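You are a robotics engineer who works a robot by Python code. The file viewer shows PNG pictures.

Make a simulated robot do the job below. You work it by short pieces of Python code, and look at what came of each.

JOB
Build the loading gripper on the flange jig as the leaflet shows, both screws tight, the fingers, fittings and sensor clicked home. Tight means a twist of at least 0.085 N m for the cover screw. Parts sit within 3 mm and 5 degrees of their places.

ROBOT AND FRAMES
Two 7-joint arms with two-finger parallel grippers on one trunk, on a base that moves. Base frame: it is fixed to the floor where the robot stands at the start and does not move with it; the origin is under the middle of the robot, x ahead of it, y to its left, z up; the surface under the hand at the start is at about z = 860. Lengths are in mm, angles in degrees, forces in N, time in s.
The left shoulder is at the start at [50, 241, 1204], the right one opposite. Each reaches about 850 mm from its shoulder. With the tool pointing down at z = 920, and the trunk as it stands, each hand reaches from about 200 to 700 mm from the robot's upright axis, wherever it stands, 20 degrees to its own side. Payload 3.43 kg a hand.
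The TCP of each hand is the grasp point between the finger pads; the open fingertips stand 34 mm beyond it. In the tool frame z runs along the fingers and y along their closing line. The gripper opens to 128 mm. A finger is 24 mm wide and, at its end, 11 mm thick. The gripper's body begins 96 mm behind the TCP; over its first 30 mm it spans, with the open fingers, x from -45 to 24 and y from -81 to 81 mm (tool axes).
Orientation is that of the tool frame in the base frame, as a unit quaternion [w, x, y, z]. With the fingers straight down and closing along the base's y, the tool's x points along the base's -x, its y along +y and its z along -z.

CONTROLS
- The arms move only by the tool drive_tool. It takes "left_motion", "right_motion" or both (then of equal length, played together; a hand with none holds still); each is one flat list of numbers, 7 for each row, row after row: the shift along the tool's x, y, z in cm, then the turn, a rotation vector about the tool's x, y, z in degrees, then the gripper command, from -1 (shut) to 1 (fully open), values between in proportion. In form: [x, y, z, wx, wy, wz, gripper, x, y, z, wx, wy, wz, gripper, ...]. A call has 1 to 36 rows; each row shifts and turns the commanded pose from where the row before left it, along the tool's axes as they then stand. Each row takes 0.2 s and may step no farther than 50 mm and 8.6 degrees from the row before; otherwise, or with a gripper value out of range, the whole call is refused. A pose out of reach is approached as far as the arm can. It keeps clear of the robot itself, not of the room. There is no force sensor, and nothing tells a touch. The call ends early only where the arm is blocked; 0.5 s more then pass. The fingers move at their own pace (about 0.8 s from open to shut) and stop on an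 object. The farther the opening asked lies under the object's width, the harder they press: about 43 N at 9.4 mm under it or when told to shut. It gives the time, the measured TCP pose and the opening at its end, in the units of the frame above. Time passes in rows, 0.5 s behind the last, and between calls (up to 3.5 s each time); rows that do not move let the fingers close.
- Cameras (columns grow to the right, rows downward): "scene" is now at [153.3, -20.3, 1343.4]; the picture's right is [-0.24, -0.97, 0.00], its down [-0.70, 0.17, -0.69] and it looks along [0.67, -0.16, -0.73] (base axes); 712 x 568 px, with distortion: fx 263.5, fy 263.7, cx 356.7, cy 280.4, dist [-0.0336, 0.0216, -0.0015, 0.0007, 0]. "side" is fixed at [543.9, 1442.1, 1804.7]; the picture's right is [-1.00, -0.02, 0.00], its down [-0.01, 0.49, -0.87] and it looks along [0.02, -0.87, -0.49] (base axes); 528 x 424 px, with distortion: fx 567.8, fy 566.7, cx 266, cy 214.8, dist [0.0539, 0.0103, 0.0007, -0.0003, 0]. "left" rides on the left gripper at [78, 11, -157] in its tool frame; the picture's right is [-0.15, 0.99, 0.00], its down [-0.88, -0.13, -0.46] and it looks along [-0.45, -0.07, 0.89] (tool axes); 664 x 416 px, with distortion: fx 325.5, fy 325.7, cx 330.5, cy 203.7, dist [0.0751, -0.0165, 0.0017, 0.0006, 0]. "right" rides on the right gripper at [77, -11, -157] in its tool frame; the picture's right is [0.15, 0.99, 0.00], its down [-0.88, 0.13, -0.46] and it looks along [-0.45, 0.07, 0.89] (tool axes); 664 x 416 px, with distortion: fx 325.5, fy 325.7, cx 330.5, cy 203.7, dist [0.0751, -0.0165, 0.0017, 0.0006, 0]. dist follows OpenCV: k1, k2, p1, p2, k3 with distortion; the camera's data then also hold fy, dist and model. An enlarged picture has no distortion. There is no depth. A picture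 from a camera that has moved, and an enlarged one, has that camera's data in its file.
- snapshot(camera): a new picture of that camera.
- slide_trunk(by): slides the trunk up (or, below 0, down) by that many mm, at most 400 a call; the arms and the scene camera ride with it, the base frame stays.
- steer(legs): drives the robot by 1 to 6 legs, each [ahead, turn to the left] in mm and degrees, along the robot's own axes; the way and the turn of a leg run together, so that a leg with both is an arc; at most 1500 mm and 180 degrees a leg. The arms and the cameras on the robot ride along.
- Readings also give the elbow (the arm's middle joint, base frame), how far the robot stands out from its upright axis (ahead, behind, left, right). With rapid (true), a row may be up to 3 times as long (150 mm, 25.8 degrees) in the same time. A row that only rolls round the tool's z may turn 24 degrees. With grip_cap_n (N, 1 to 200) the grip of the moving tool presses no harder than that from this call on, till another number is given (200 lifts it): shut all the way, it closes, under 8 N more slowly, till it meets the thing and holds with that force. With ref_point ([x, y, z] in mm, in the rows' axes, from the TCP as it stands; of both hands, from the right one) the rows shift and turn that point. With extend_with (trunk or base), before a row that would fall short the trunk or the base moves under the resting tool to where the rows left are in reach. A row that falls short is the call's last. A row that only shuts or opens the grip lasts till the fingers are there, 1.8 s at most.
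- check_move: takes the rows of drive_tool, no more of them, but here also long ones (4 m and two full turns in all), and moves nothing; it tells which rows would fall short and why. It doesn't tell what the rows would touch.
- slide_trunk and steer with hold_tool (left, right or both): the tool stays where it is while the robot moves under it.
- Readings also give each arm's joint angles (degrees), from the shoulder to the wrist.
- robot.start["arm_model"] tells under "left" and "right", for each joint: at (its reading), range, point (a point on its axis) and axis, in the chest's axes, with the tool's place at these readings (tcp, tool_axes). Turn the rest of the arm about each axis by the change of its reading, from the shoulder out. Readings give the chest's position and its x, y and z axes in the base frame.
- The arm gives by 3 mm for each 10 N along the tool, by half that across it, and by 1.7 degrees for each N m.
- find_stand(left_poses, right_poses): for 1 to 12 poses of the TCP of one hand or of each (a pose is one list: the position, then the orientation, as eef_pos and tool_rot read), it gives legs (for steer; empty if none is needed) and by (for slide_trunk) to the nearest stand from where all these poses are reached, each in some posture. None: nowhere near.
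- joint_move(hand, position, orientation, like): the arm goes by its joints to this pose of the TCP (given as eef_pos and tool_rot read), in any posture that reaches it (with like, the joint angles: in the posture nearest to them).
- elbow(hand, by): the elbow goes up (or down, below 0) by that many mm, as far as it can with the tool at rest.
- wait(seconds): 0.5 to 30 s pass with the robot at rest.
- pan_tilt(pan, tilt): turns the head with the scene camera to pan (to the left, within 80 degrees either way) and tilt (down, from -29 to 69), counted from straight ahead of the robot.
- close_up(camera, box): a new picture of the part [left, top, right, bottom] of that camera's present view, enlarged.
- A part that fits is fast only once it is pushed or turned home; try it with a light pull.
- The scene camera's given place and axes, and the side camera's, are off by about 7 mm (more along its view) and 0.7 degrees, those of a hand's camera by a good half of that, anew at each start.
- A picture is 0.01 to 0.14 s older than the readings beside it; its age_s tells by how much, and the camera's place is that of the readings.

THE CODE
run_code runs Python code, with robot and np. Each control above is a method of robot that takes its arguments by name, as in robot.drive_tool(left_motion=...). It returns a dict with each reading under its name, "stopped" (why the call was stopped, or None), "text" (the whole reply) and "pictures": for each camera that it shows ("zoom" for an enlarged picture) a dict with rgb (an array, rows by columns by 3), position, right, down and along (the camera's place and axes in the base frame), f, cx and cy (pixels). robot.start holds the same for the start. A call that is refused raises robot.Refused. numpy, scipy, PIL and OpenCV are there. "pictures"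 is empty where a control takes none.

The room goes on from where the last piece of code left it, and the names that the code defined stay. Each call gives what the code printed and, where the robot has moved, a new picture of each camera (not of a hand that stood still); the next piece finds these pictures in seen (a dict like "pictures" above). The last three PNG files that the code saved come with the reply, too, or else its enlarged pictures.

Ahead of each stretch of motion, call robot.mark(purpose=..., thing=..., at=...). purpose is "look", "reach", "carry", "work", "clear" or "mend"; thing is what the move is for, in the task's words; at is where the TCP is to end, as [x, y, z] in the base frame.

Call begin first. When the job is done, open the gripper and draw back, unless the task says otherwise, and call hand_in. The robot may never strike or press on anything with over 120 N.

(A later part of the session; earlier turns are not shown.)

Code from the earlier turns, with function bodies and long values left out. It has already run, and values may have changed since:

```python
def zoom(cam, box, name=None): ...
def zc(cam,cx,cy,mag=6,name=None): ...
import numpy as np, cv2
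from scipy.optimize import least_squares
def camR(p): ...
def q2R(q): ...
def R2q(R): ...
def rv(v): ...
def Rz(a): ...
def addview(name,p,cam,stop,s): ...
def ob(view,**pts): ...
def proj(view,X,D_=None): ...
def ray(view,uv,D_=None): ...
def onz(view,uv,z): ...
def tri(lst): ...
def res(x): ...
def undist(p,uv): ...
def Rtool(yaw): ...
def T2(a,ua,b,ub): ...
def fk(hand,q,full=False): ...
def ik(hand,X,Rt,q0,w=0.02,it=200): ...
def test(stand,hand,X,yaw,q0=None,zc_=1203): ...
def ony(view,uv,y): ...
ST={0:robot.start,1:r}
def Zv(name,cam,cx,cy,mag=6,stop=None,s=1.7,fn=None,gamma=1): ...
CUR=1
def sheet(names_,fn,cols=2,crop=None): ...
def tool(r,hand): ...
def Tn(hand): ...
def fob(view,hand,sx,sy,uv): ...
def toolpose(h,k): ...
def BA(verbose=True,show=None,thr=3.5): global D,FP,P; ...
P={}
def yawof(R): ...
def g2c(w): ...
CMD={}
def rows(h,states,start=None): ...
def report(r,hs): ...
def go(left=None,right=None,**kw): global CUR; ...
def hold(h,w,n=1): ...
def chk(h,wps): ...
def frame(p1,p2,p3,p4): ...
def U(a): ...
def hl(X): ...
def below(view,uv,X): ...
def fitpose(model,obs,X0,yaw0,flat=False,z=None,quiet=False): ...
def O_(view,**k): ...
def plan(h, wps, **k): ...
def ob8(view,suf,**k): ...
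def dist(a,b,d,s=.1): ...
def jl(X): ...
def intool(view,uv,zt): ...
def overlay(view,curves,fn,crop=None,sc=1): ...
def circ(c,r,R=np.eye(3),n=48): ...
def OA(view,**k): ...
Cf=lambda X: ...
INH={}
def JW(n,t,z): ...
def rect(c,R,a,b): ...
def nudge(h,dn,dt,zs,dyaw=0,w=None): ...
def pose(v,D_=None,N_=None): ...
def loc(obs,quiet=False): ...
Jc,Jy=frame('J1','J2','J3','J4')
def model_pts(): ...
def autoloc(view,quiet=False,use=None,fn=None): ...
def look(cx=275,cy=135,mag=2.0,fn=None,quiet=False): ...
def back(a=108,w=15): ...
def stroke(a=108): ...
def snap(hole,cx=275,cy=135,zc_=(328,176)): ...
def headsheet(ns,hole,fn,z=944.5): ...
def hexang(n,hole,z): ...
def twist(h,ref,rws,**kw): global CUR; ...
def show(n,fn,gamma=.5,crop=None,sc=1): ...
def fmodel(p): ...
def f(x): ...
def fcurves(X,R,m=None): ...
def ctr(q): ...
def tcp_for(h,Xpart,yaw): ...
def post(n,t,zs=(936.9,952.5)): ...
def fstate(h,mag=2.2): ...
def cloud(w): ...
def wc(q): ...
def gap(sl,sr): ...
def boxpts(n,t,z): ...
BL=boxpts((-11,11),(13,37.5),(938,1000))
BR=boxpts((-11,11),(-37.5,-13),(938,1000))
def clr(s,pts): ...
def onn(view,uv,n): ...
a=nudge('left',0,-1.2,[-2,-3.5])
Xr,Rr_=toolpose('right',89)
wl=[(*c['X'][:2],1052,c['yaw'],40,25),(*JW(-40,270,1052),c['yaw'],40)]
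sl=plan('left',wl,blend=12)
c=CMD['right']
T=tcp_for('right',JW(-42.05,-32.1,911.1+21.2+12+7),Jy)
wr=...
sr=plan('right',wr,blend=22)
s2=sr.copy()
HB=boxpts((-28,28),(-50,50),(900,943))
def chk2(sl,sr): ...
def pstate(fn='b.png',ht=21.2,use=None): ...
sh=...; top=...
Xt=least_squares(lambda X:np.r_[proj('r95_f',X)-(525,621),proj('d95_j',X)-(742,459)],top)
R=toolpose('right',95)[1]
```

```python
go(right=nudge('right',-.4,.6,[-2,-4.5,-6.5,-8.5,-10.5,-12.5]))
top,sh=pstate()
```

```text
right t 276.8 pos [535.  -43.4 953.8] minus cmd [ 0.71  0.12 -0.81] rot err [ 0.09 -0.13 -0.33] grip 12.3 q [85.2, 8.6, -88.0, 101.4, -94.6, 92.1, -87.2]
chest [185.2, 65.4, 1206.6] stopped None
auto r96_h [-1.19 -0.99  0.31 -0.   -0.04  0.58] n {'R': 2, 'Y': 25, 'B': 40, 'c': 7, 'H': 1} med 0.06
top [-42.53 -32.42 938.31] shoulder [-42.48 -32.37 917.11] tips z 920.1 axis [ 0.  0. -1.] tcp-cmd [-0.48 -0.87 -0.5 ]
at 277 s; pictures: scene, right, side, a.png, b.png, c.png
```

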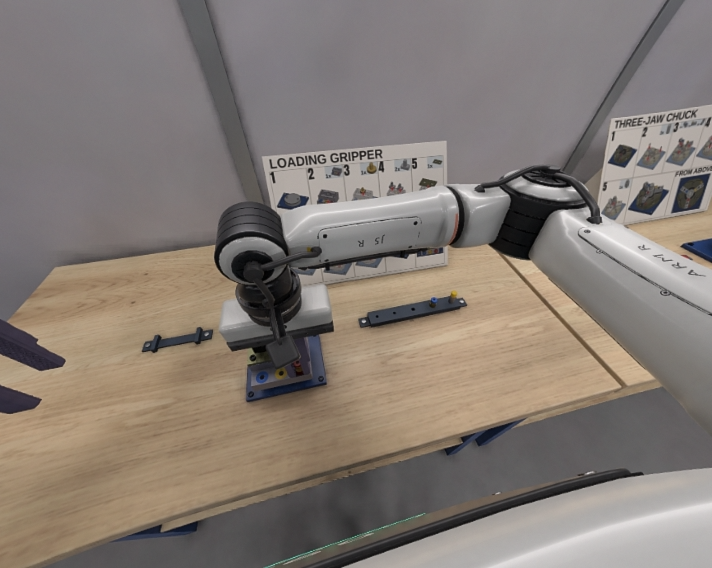

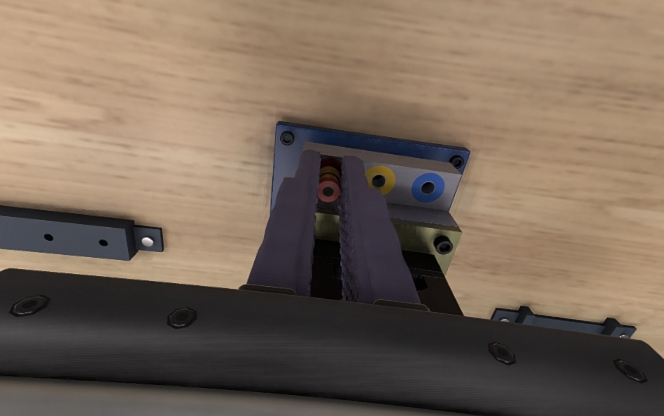

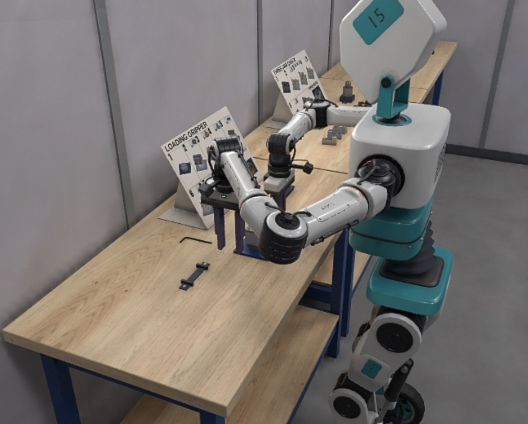

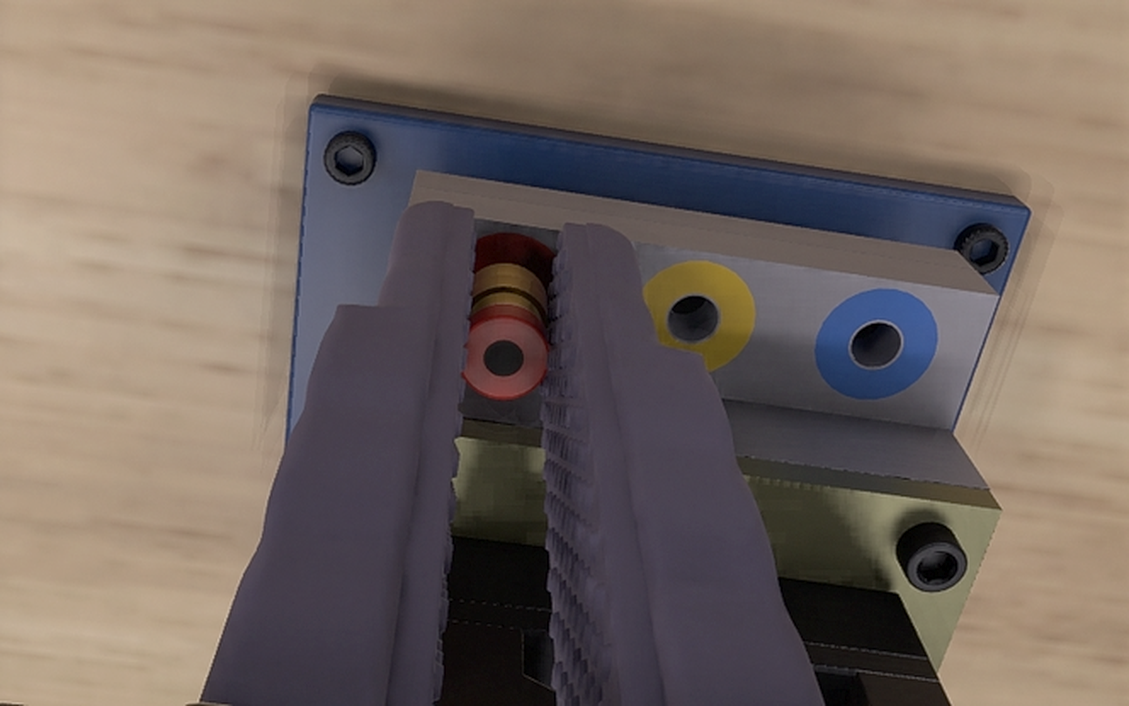

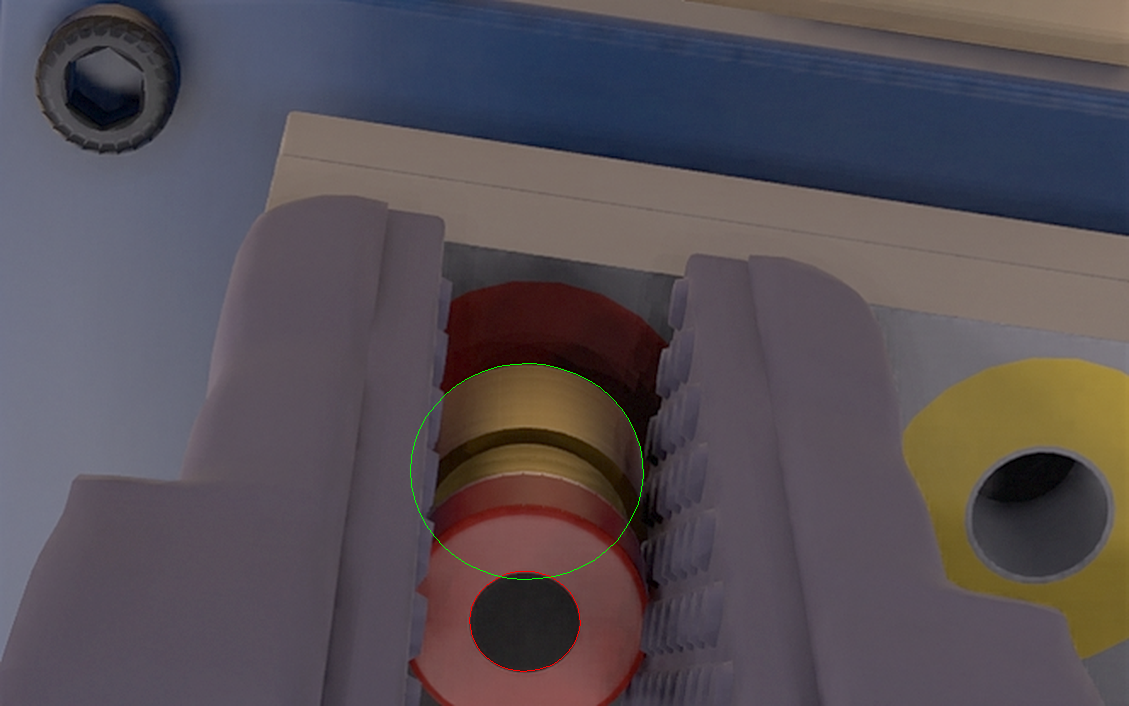

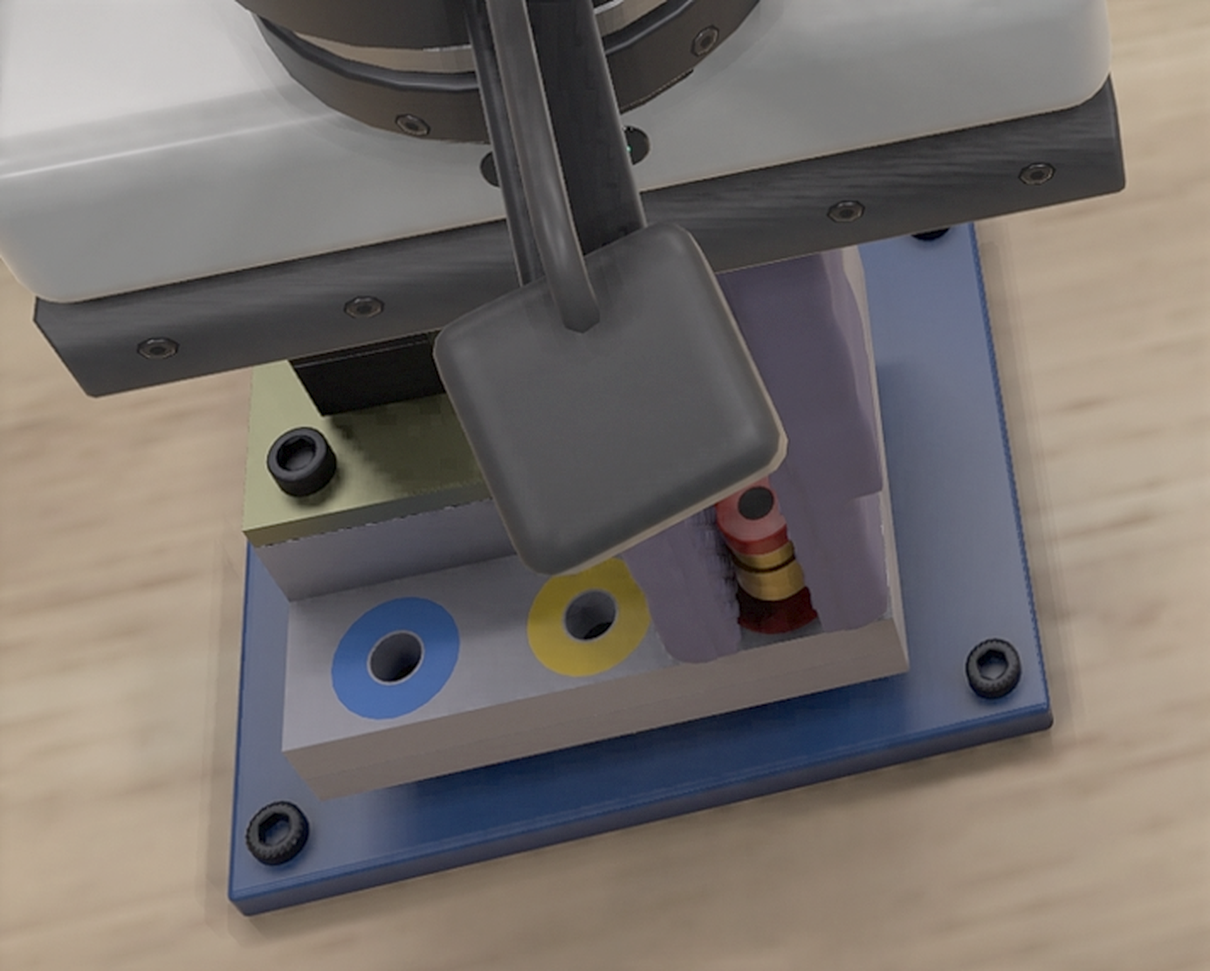

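```python
robot.mark(purpose='work',thing='red fitting',at=[float(CMD['right']['X'][0]),float(CMD['right']['X'][1]),float(CMD['right']['X'][2]-6)])
go(right=nudge('right',.3,.3,[-2.5,-5,-7.5,-9.5,-11.5]))
top,sh=pstate()
```

```text
right t 278.0 pos [534.3 -43.8 948.7] minus cmd [-0.38 -0.44  5.59] rot err [-0.11  0.02 -0.21] grip 12.3 q [84.6, 8.3, -88.6, 100.8, -95.2, 91.7, -87.5]
chest [183.4, 66.1, 1205.8] stopped None
auto r97_h [ 0.02 -0.18 -0.48 -0.04 -0.02  0.42] n {'R': 2, 'Y': 25, 'B': 40, 'c': 7, 'H': 0} med 0.06
top [-42.23 -31.94 932.41] shoulder [-42.21 -31.99 911.21] tips z 914.2 axis [-0. -0. -1.] tcp-cmd [-0.36 -0.62  5.11]
at 278 s; pictures: scene, right, side, a.png, b.png, c.png
```

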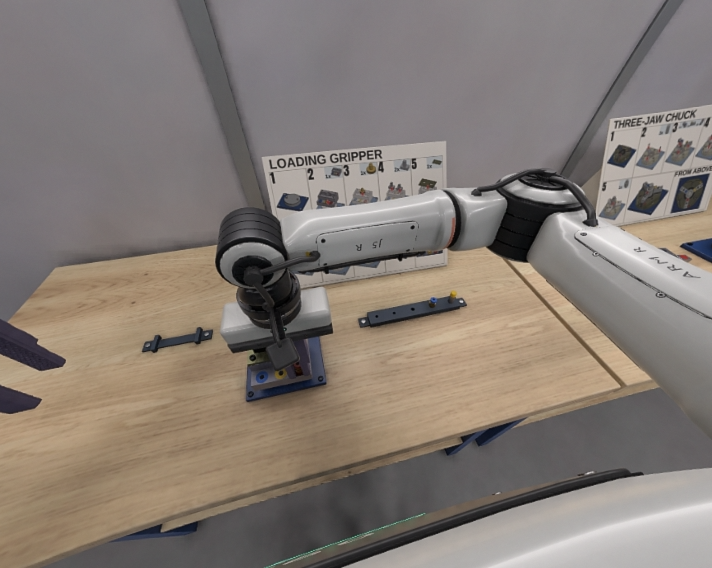

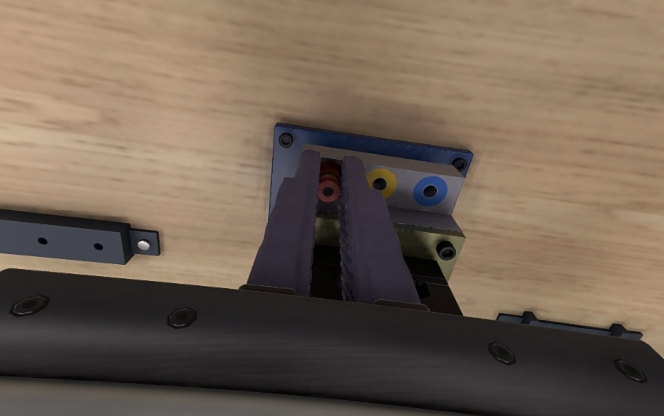

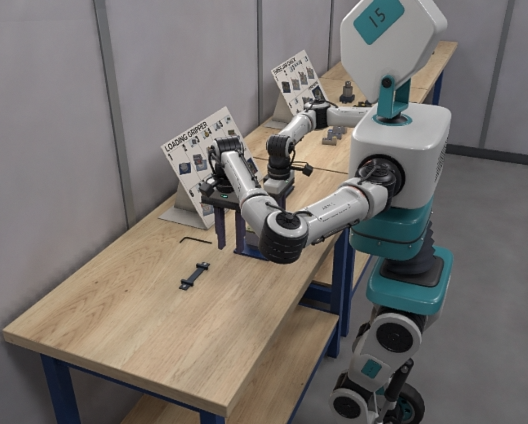

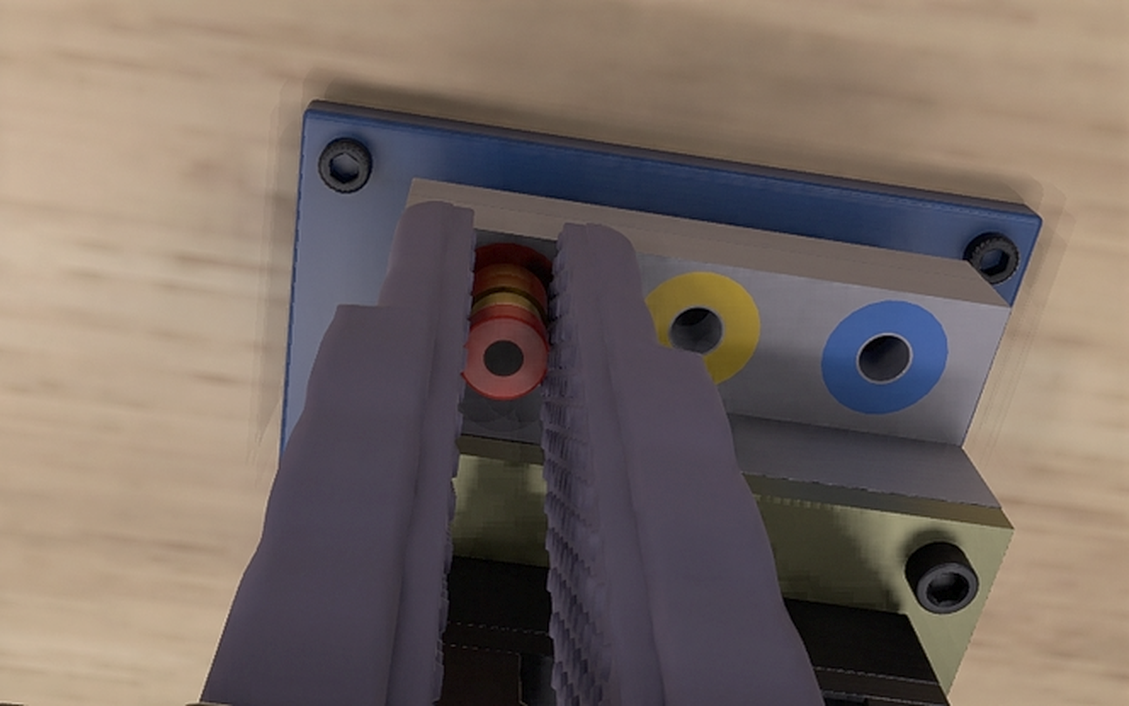

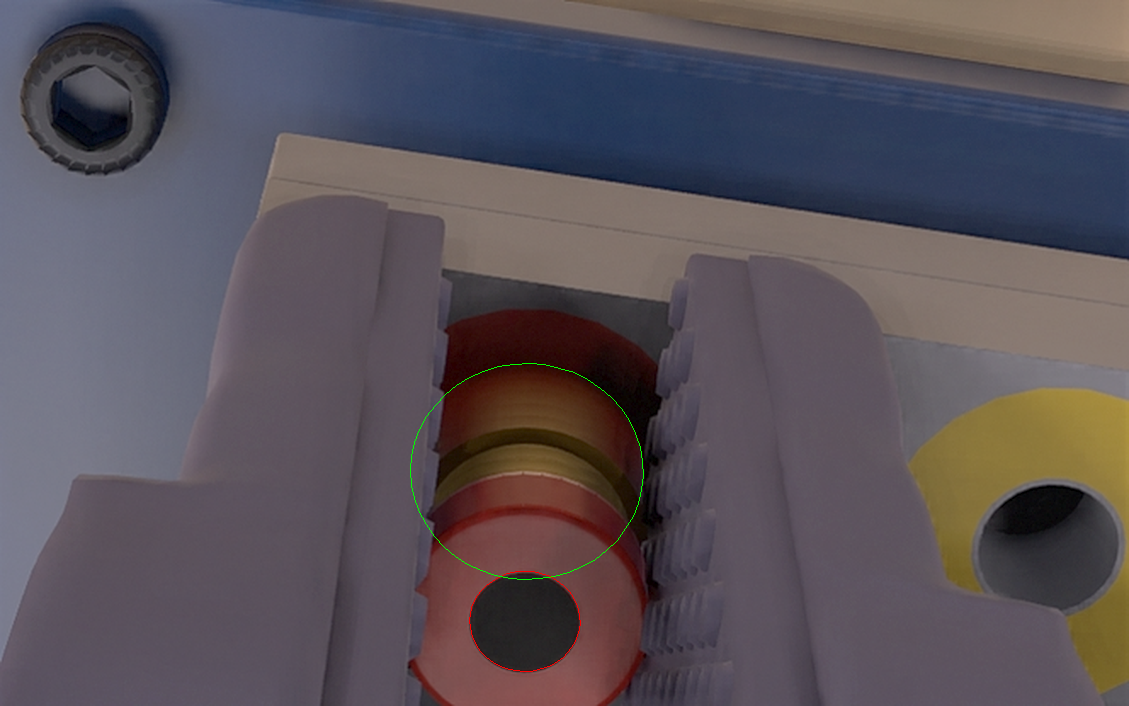

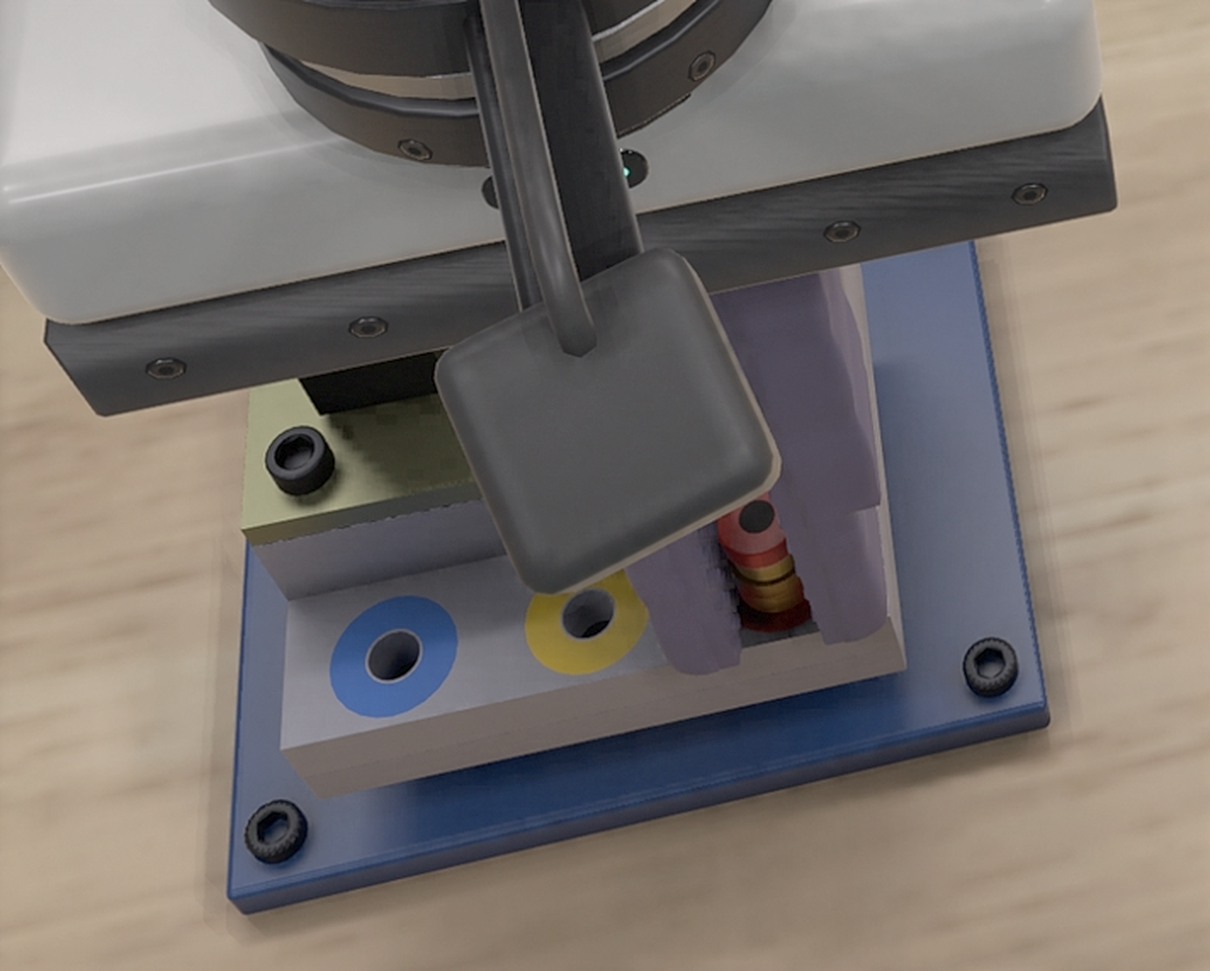

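```python
go(right=nudge('right',0,0,[3,6,8]))
top,sh=pstate()
```

```text
right t 278.8 pos [534.3 -43.9 948.9] minus cmd [-0.38 -0.54 -2.21] rot err [ 0.    0.   -0.21] grip 12.3 q [84.7, 8.5, -88.5, 101.2, -95.0, 91.7, -87.3]
chest [185.1, 66.8, 1205.2] stopped None
auto r98_h [-0.02 -0.16 -0.72 -0.04 -0.03  0.39] n {'R': 0, 'Y': 25, 'B': 40, 'c': 7, 'H': 0} med 0.05
top [-42.24 -31.99 932.37] shoulder [-42.22 -32.   911.17] tips z 914.2 axis [ 0. -0. -1.] tcp-cmd [-0.4  -0.7  -2.93]
at 279 s; pictures: scene, side, a.png, b.png, c.png
```

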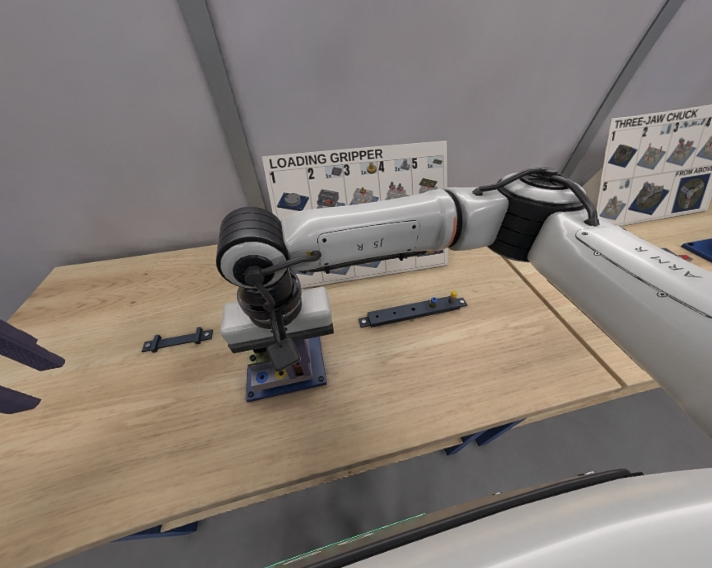

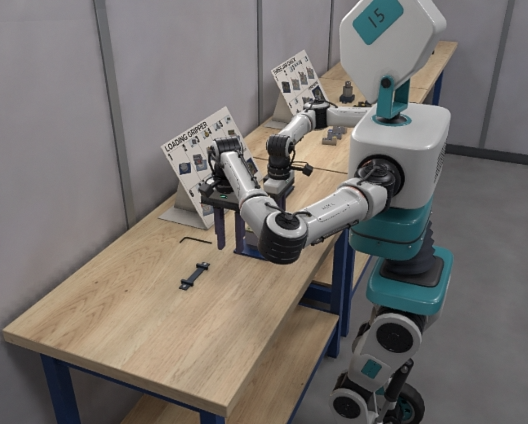

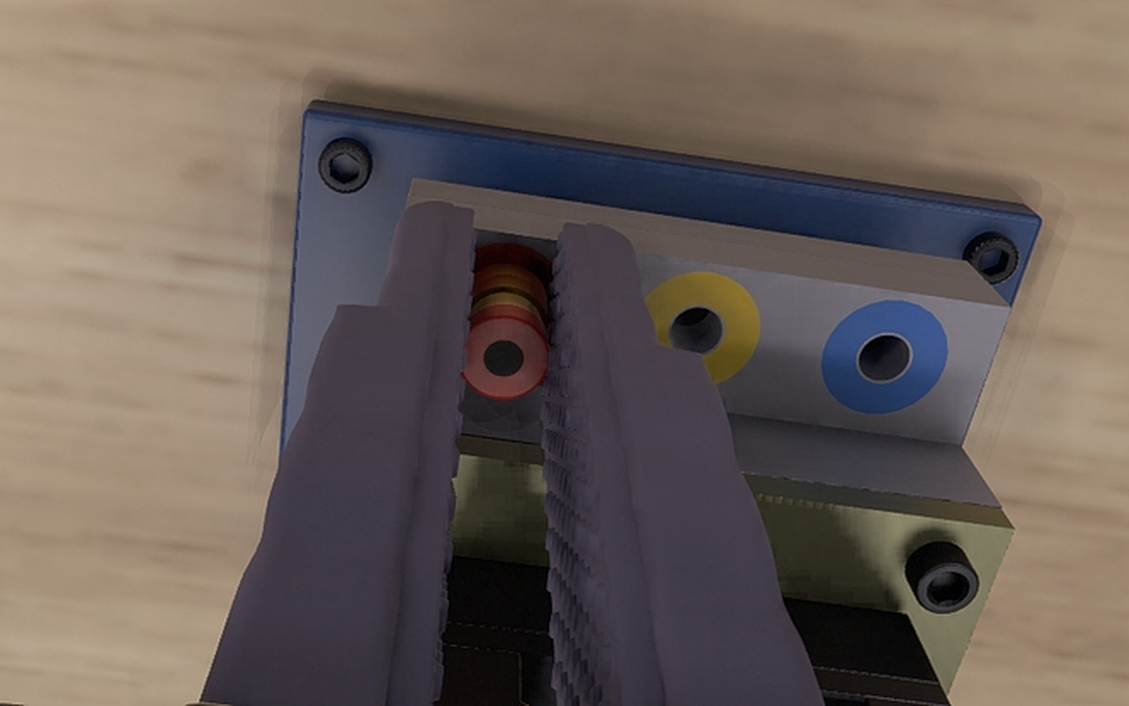

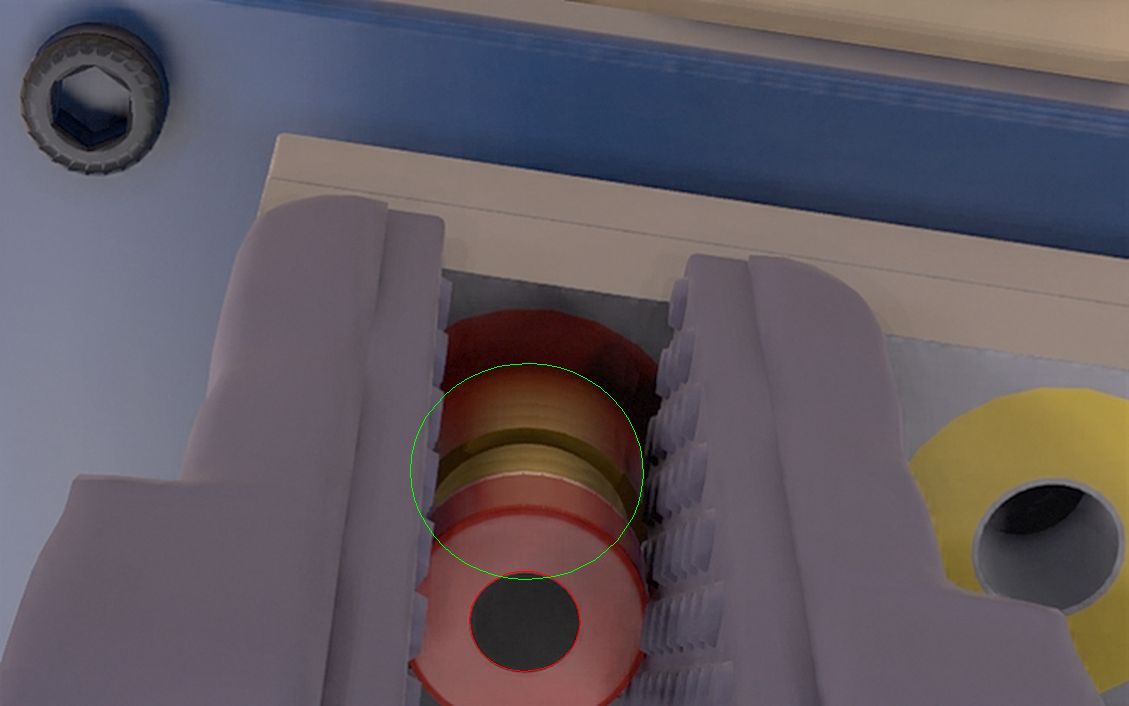

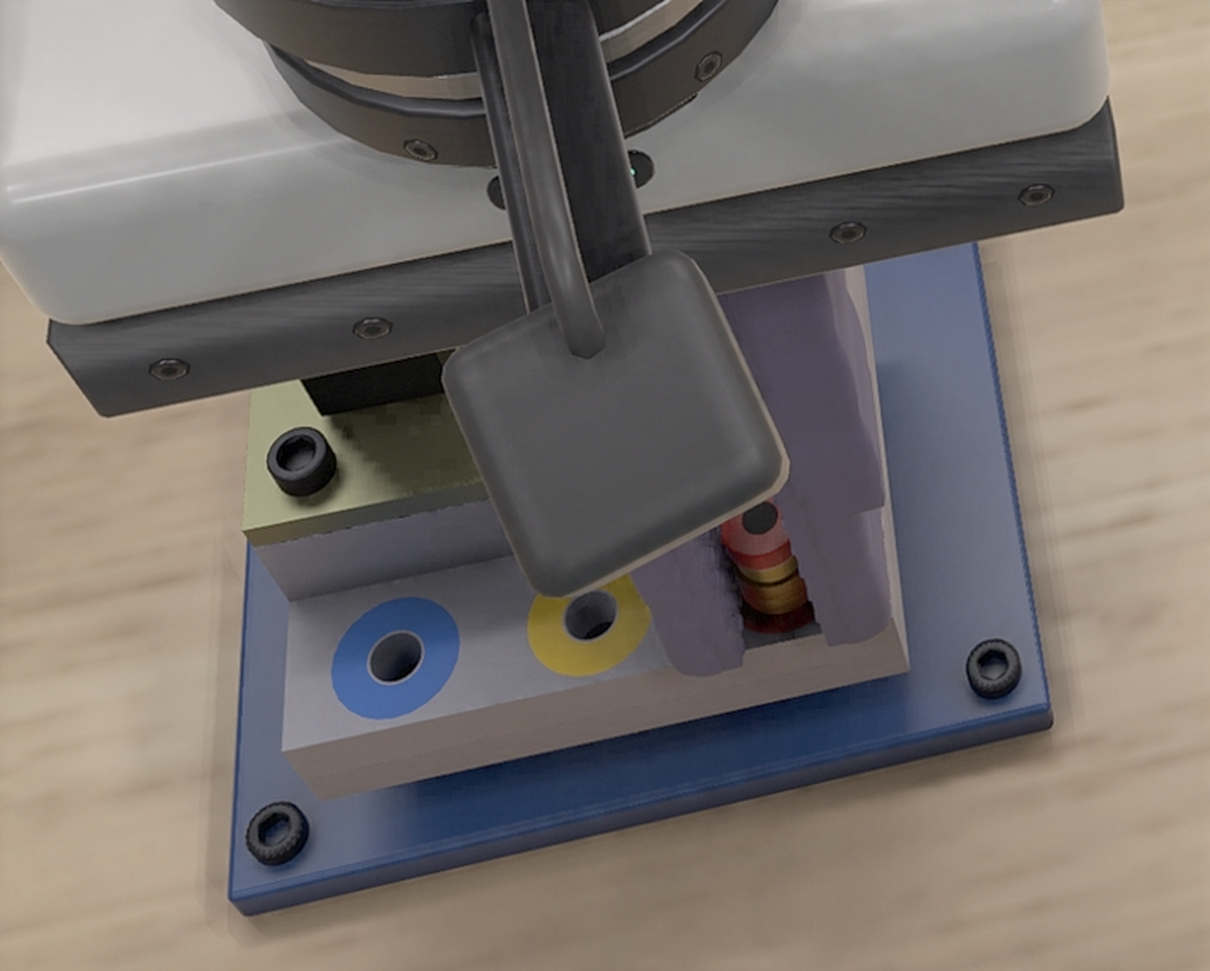

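```python
c=CMD['right']
robot.mark(purpose='clear',thing='red fitting',at=[float(c['X'][0]),float(c['X'][1]),980.])
a=nudge('right',0,0,[-2.3]); go(right=a+[[*a[-1][:4],26]])
c=CMD['right']; G=JW(59.9-4,-332.2,873+4+34)
wr=[(*(c['X'][:2]-2*U(Jy)[:2]),983,Jy,26,20),(*JW(-46,-105,983),Jy,26),(*G[:2],962,Jy,26),(*G,Jy,26,18)]
sr=plan('right',wr,blend=20); FRp=boxpts((-49,-35),(-39,-25),(911,932.5))
print(np.round([[*jl(q[:3])] for q in sr],1)); print(clr(sr,HB),clr(sr,FRp))
if ST[CUR]['right_grip_width']>22:
    robot.mark(purpose='reach',thing='blue fitting',at=[float(x) for x in G])
    go(right=sr)
    Zv('r%d_f'%CUR,'right',332,170,5,gamma=.7); overlay('r%d_f'%CUR,[circ(P['FBl'],6.75),circ(JW(59.9,-332.2,873),7)],'b.png')
    Zv('d%d_j'%CUR,'scene',280,352,6,fn='c.png',gamma=.7)
```

```text
right t 279.7 pos [536.4 -41.7 950.1] minus cmd [1.72 1.66 1.29] rot err [ 0.    0.   -0.21] grip 25.7 q [84.8, 8.3, -88.4, 100.8, -94.9, 91.8, -87.5]
chest [184.7, 66.9, 1205.5] stopped None
[[ -47.2  -31.3  960.3]
 [ -48.1  -36.   980. ]
 [ -47.5  -61.1  983. ]
 [ -45.5  -97.6  982.8]
 [ -32.4 -135.2  980.2]
 [ -16.1 -171.6  976.8]
 [   0.2 -208.   973.5]
 [  16.5 -244.5  970.1]
 [  32.8 -280.8  966.8]
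 [  46.1 -310.3  964. ]
 [  54.7 -329.5  954.8]
 [  55.9 -332.2  935.9]
 [  55.9 -332.2  919. ]
 [  55.9 -332.2  911. ]]
[  7.   9.  10.  25.  56.  88. 123. 154. 176. 197. 208. 201. 194. 191.] [  5.  14.  17.  38.  71. 102. 138. 171. 196. 219. 231. 225. 218. 215.]
right t 282.9 pos [ 514.8 -362.1  909.1] minus cmd [ 0.8  -1.53 -1.9 ] rot err [0.04 0.22 0.03] grip 25.7 q [78.4, 52.3, -85.6, 99.6, -97.7, 86.7, -132.6]
chest [184.7, 66.8, 1205.4] stopped None
at 283 s; pictures: scene, right, side, b.png, c.png
```

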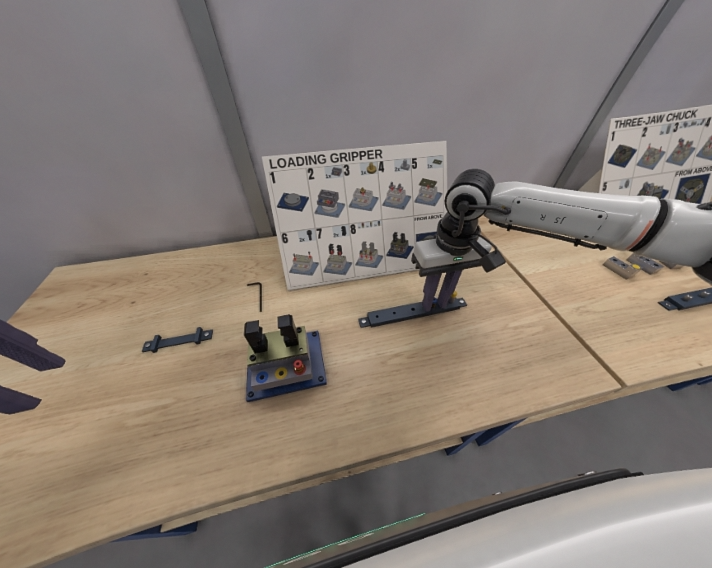

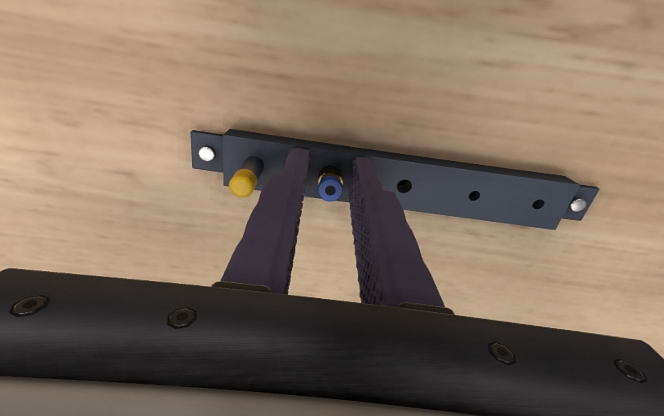

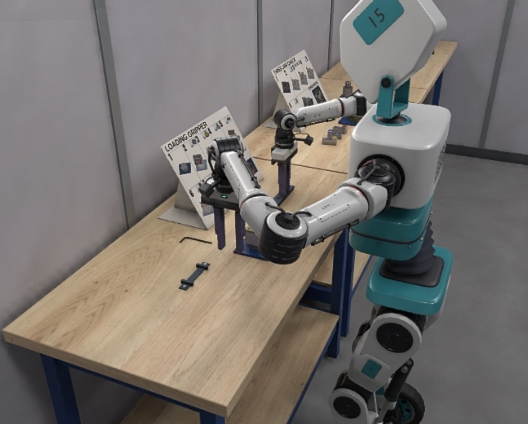

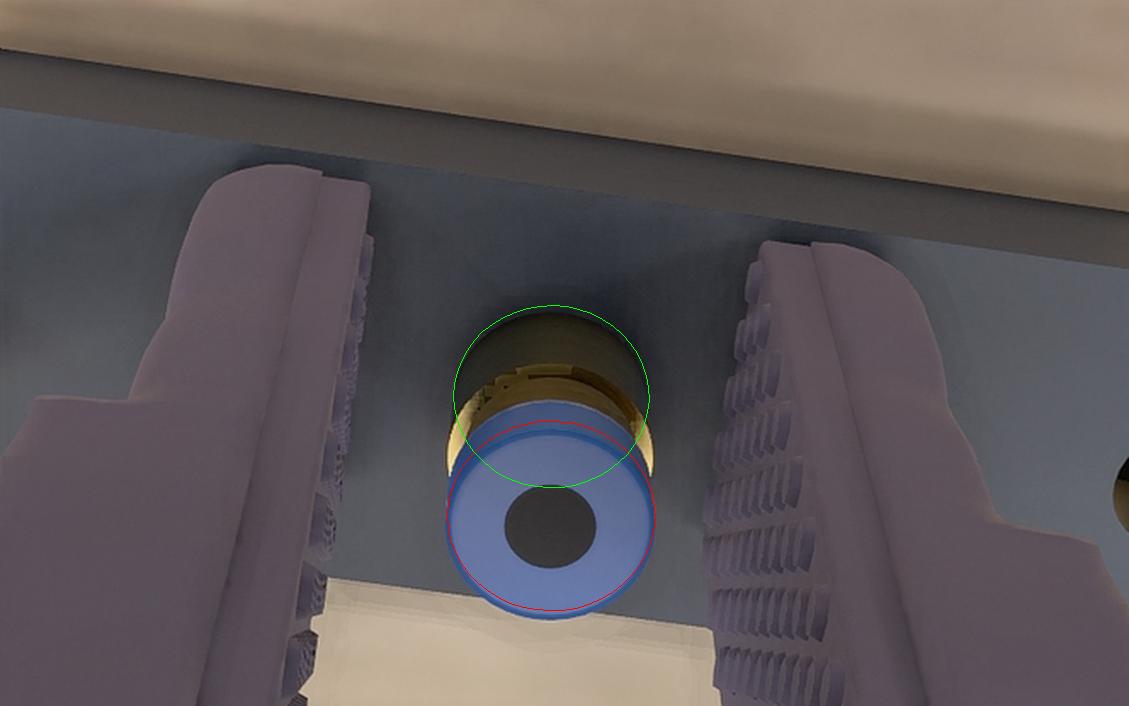

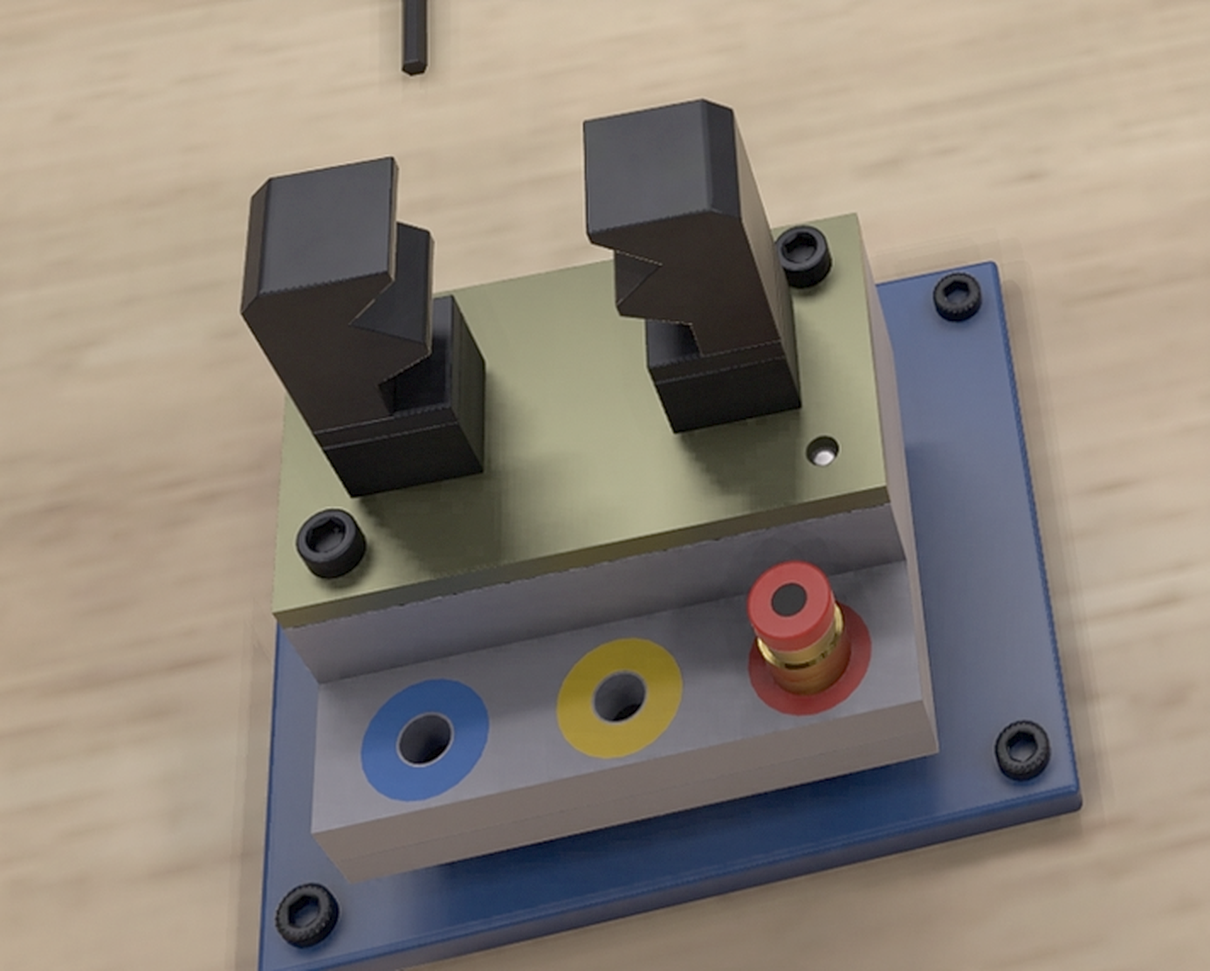

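```python
X,R=toolpose('right',CUR); Xt=onz('r%d_f'%CUR,(550,526),894.2); dr=R.T@(Xt-X); print('blue top',jl(Xt),'in tool',dr)
c=CMD['right']; Tr=c['X']+R[:,1]*dr[1]*.8
go(right=[[*Tr[:2],c['X'][2]+.5,c['yaw'],26],[*Tr[:2],c['X'][2]+.5,c['yaw'],0]])
Zv('r%d_f'%CUR,'right',332,175,6,gamma=.7,fn='b.png')
```

```text
blue top [  60.32 -332.24  894.2 ] in tool [-3.15  1.07 14.89]
right t 283.8 pos [ 515.7 -361.2  910.3] minus cmd [ 1.37 -1.42 -1.2 ] rot err [-0.09  0.13  0.03] grip 12.6 q [78.6, 52.2, -85.5, 99.7, -97.6, 86.8, -132.4]
chest [184.7, 66.8, 1205.4] stopped None
at 284 s; pictures: scene, right, side, b.png
```

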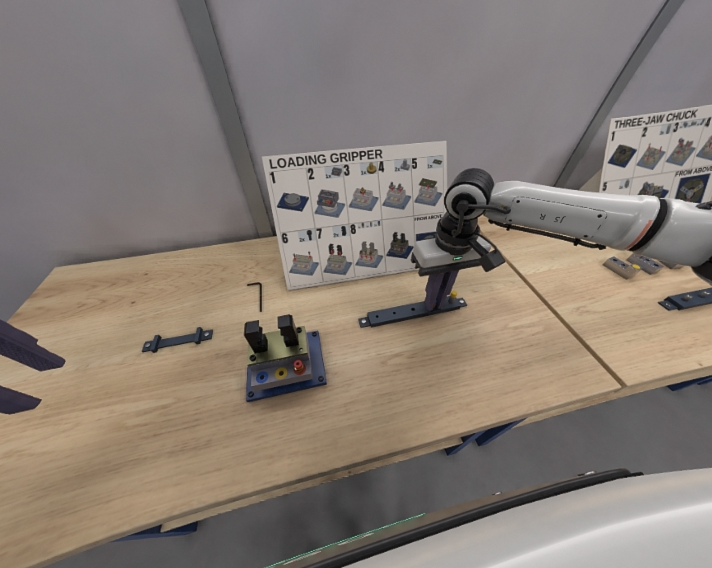

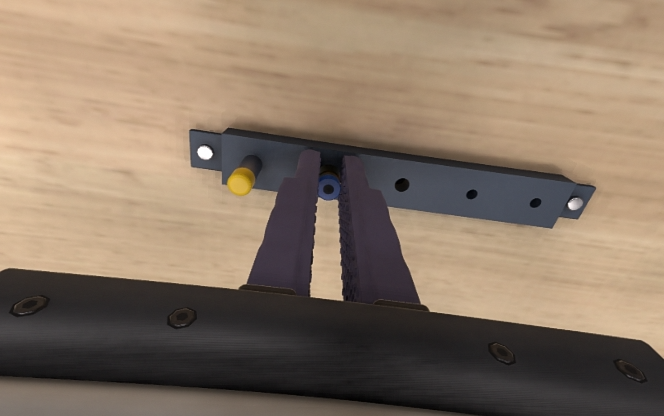

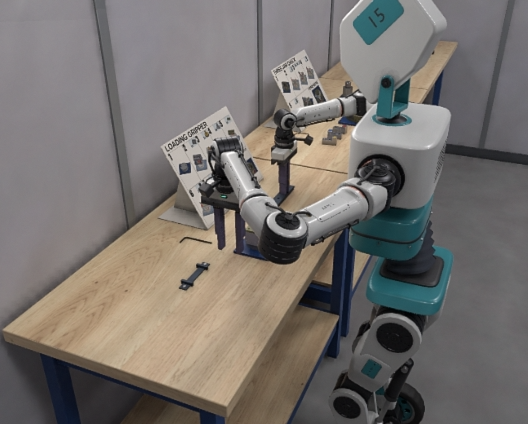

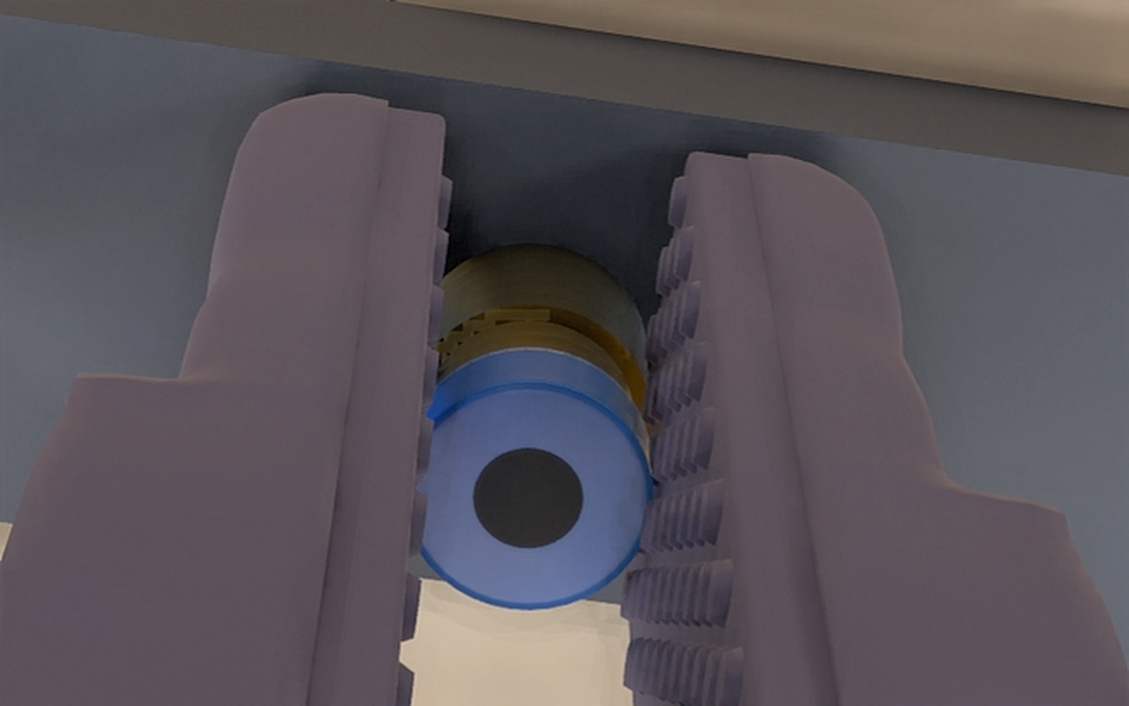

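```python
X,R=toolpose('right',CUR); Xt=onz('r%d_f'%CUR,(528,497),894.4); INH['right']=(R.T@(Xt-X),np.eye(3)); print('blue top in tool',INH['right'][0])
c=CMD['right']; T=tcp_for('right',JW(-42.15,32.0,911.1+21.2+12+5),Jy)
wr=[(*c['X'][:2],c['X'][2]+17,Jy,0,8),(*c['X'][:2],c['X'][2]+55,Jy,0,25),(*JW(-52,-120,996),Jy,0),(*JW(-47,12,994),Jy,0,35),(*T[:2],T[2]+14,Jy,0,20),(*T,Jy,0,8)]
sr=plan('right',wr,blend=22); s2=sr.copy(); s2[:,4]=14
print(np.round([[*jl(q[:3])] for q in sr],1)); print(clr(s2,HB),clr(s2,FRp),clr(s2,np.vstack([BL,BR])),gap(hold('left',40),s2))
if chk2(hold('left',40),sr):
    robot.mark(purpose='carry',thing='blue fitting',at=[float(T[0]),float(T[1]),float(T[2]-17)])
    go(right=sr)
    def pstate(cx=345,ht=21.2,rr=(3,7),use=None):
        n='r%d_h'%CUR; Zv(n,'right',cx,190,2.2,gamma=.8,fn='a.png'); autoloc(n,use=use); X,R=toolpose('right',CUR)
        top=X+R@INH['right'][0]; sh=top+R[:,2]*ht; print('top',jl(top),'shoulder',jl(sh),'tips z %.1f'%(X[2]-34),'axis',R[:,2],'tcp-cmd',X-CMD['right']['X'])
        Zv('r%d_f'%CUR,'right',332,165,6,gamma=.7); overlay('r%d_f'%CUR,[circ(top,rr[0]),circ(sh,rr[1]),circ(sh+R[:,2]*10,4)]+[circ(JW(-42.1,t_,911.2),4.5) for t_ in(32,0)],'b.png')
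        Zv('d%d_j'%CUR,'scene',283,360,6,fn='c.png',gamma=.7); return top,sh
    top,sh=pstate(290)
```

```text
blue top in tool [-2.99  0.02 15.9 ]
[[  55.9 -331.3  919. ]
 [  55.9 -331.3  930.1]
 [  55.8 -331.2  952.2]
 [  48.9 -317.6  968.4]
 [  35.3 -291.1  972.1]
 [  17.3 -255.7  977.1]
 [  -1.1 -219.7  982.1]
 [ -19.4 -183.8  987.1]
 [ -37.6 -148.1  992.1]
 [ -49.9 -116.3  995.4]
 [ -50.6  -82.5  995.4]
 [ -49.3  -48.7  994.9]
 [ -48.   -15.   994.4]
 [ -46.9   11.2  992.5]
 [ -45.5   28.5  981.6]
 [ -45.1   32.   971.5]
 [ -45.1   32.   965.2]]
[193. 198. 208. 205. 187. 166. 142. 109.  79.  53.  26.  21.  19.  17.   7.   5.   5.] [217. 222. 232. 228. 207. 183. 157. 123.  94.  66.  39.  28.  28.  32.  39.  39.  36.] [193. 195. 199. 190. 166. 137. 112.  94.  81.  54.  30.  25.  24.  23.  21.  21.  21.] [458. 457. 455. 441. 414. 378. 342. 307. 271. 239. 205. 172. 138. 112.  94.  92.  93.]
every row is in reach
right t 287.6 pos [560.8  12.6 965.4] minus cmd [ 0.66 -1.94  0.2 ] rot err [-0.09  0.13  0.03] grip 12.6 q [86.8, -3.1, -87.2, 89.1, -93.1, 92.9, -87.8]
chest [185.3, 63.9, 1205.1] stopped None
auto r102_h [-1.25  0.42 -0.43 -0.02  0.03  0.27] n {'R': 26, 'Y': 37, 'B': 11, 'c': 5, 'H': 15} med 0.07
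top [-42.14  30.34 949.07] shoulder [-42.18  30.28 927.87] tips z 931.0 axis [-0. -0. -1.] tcp-cmd [-0.59 -1.52 -0.23]
at 288 s; pictures: scene, right, side, a.png, b.png, c.png
```

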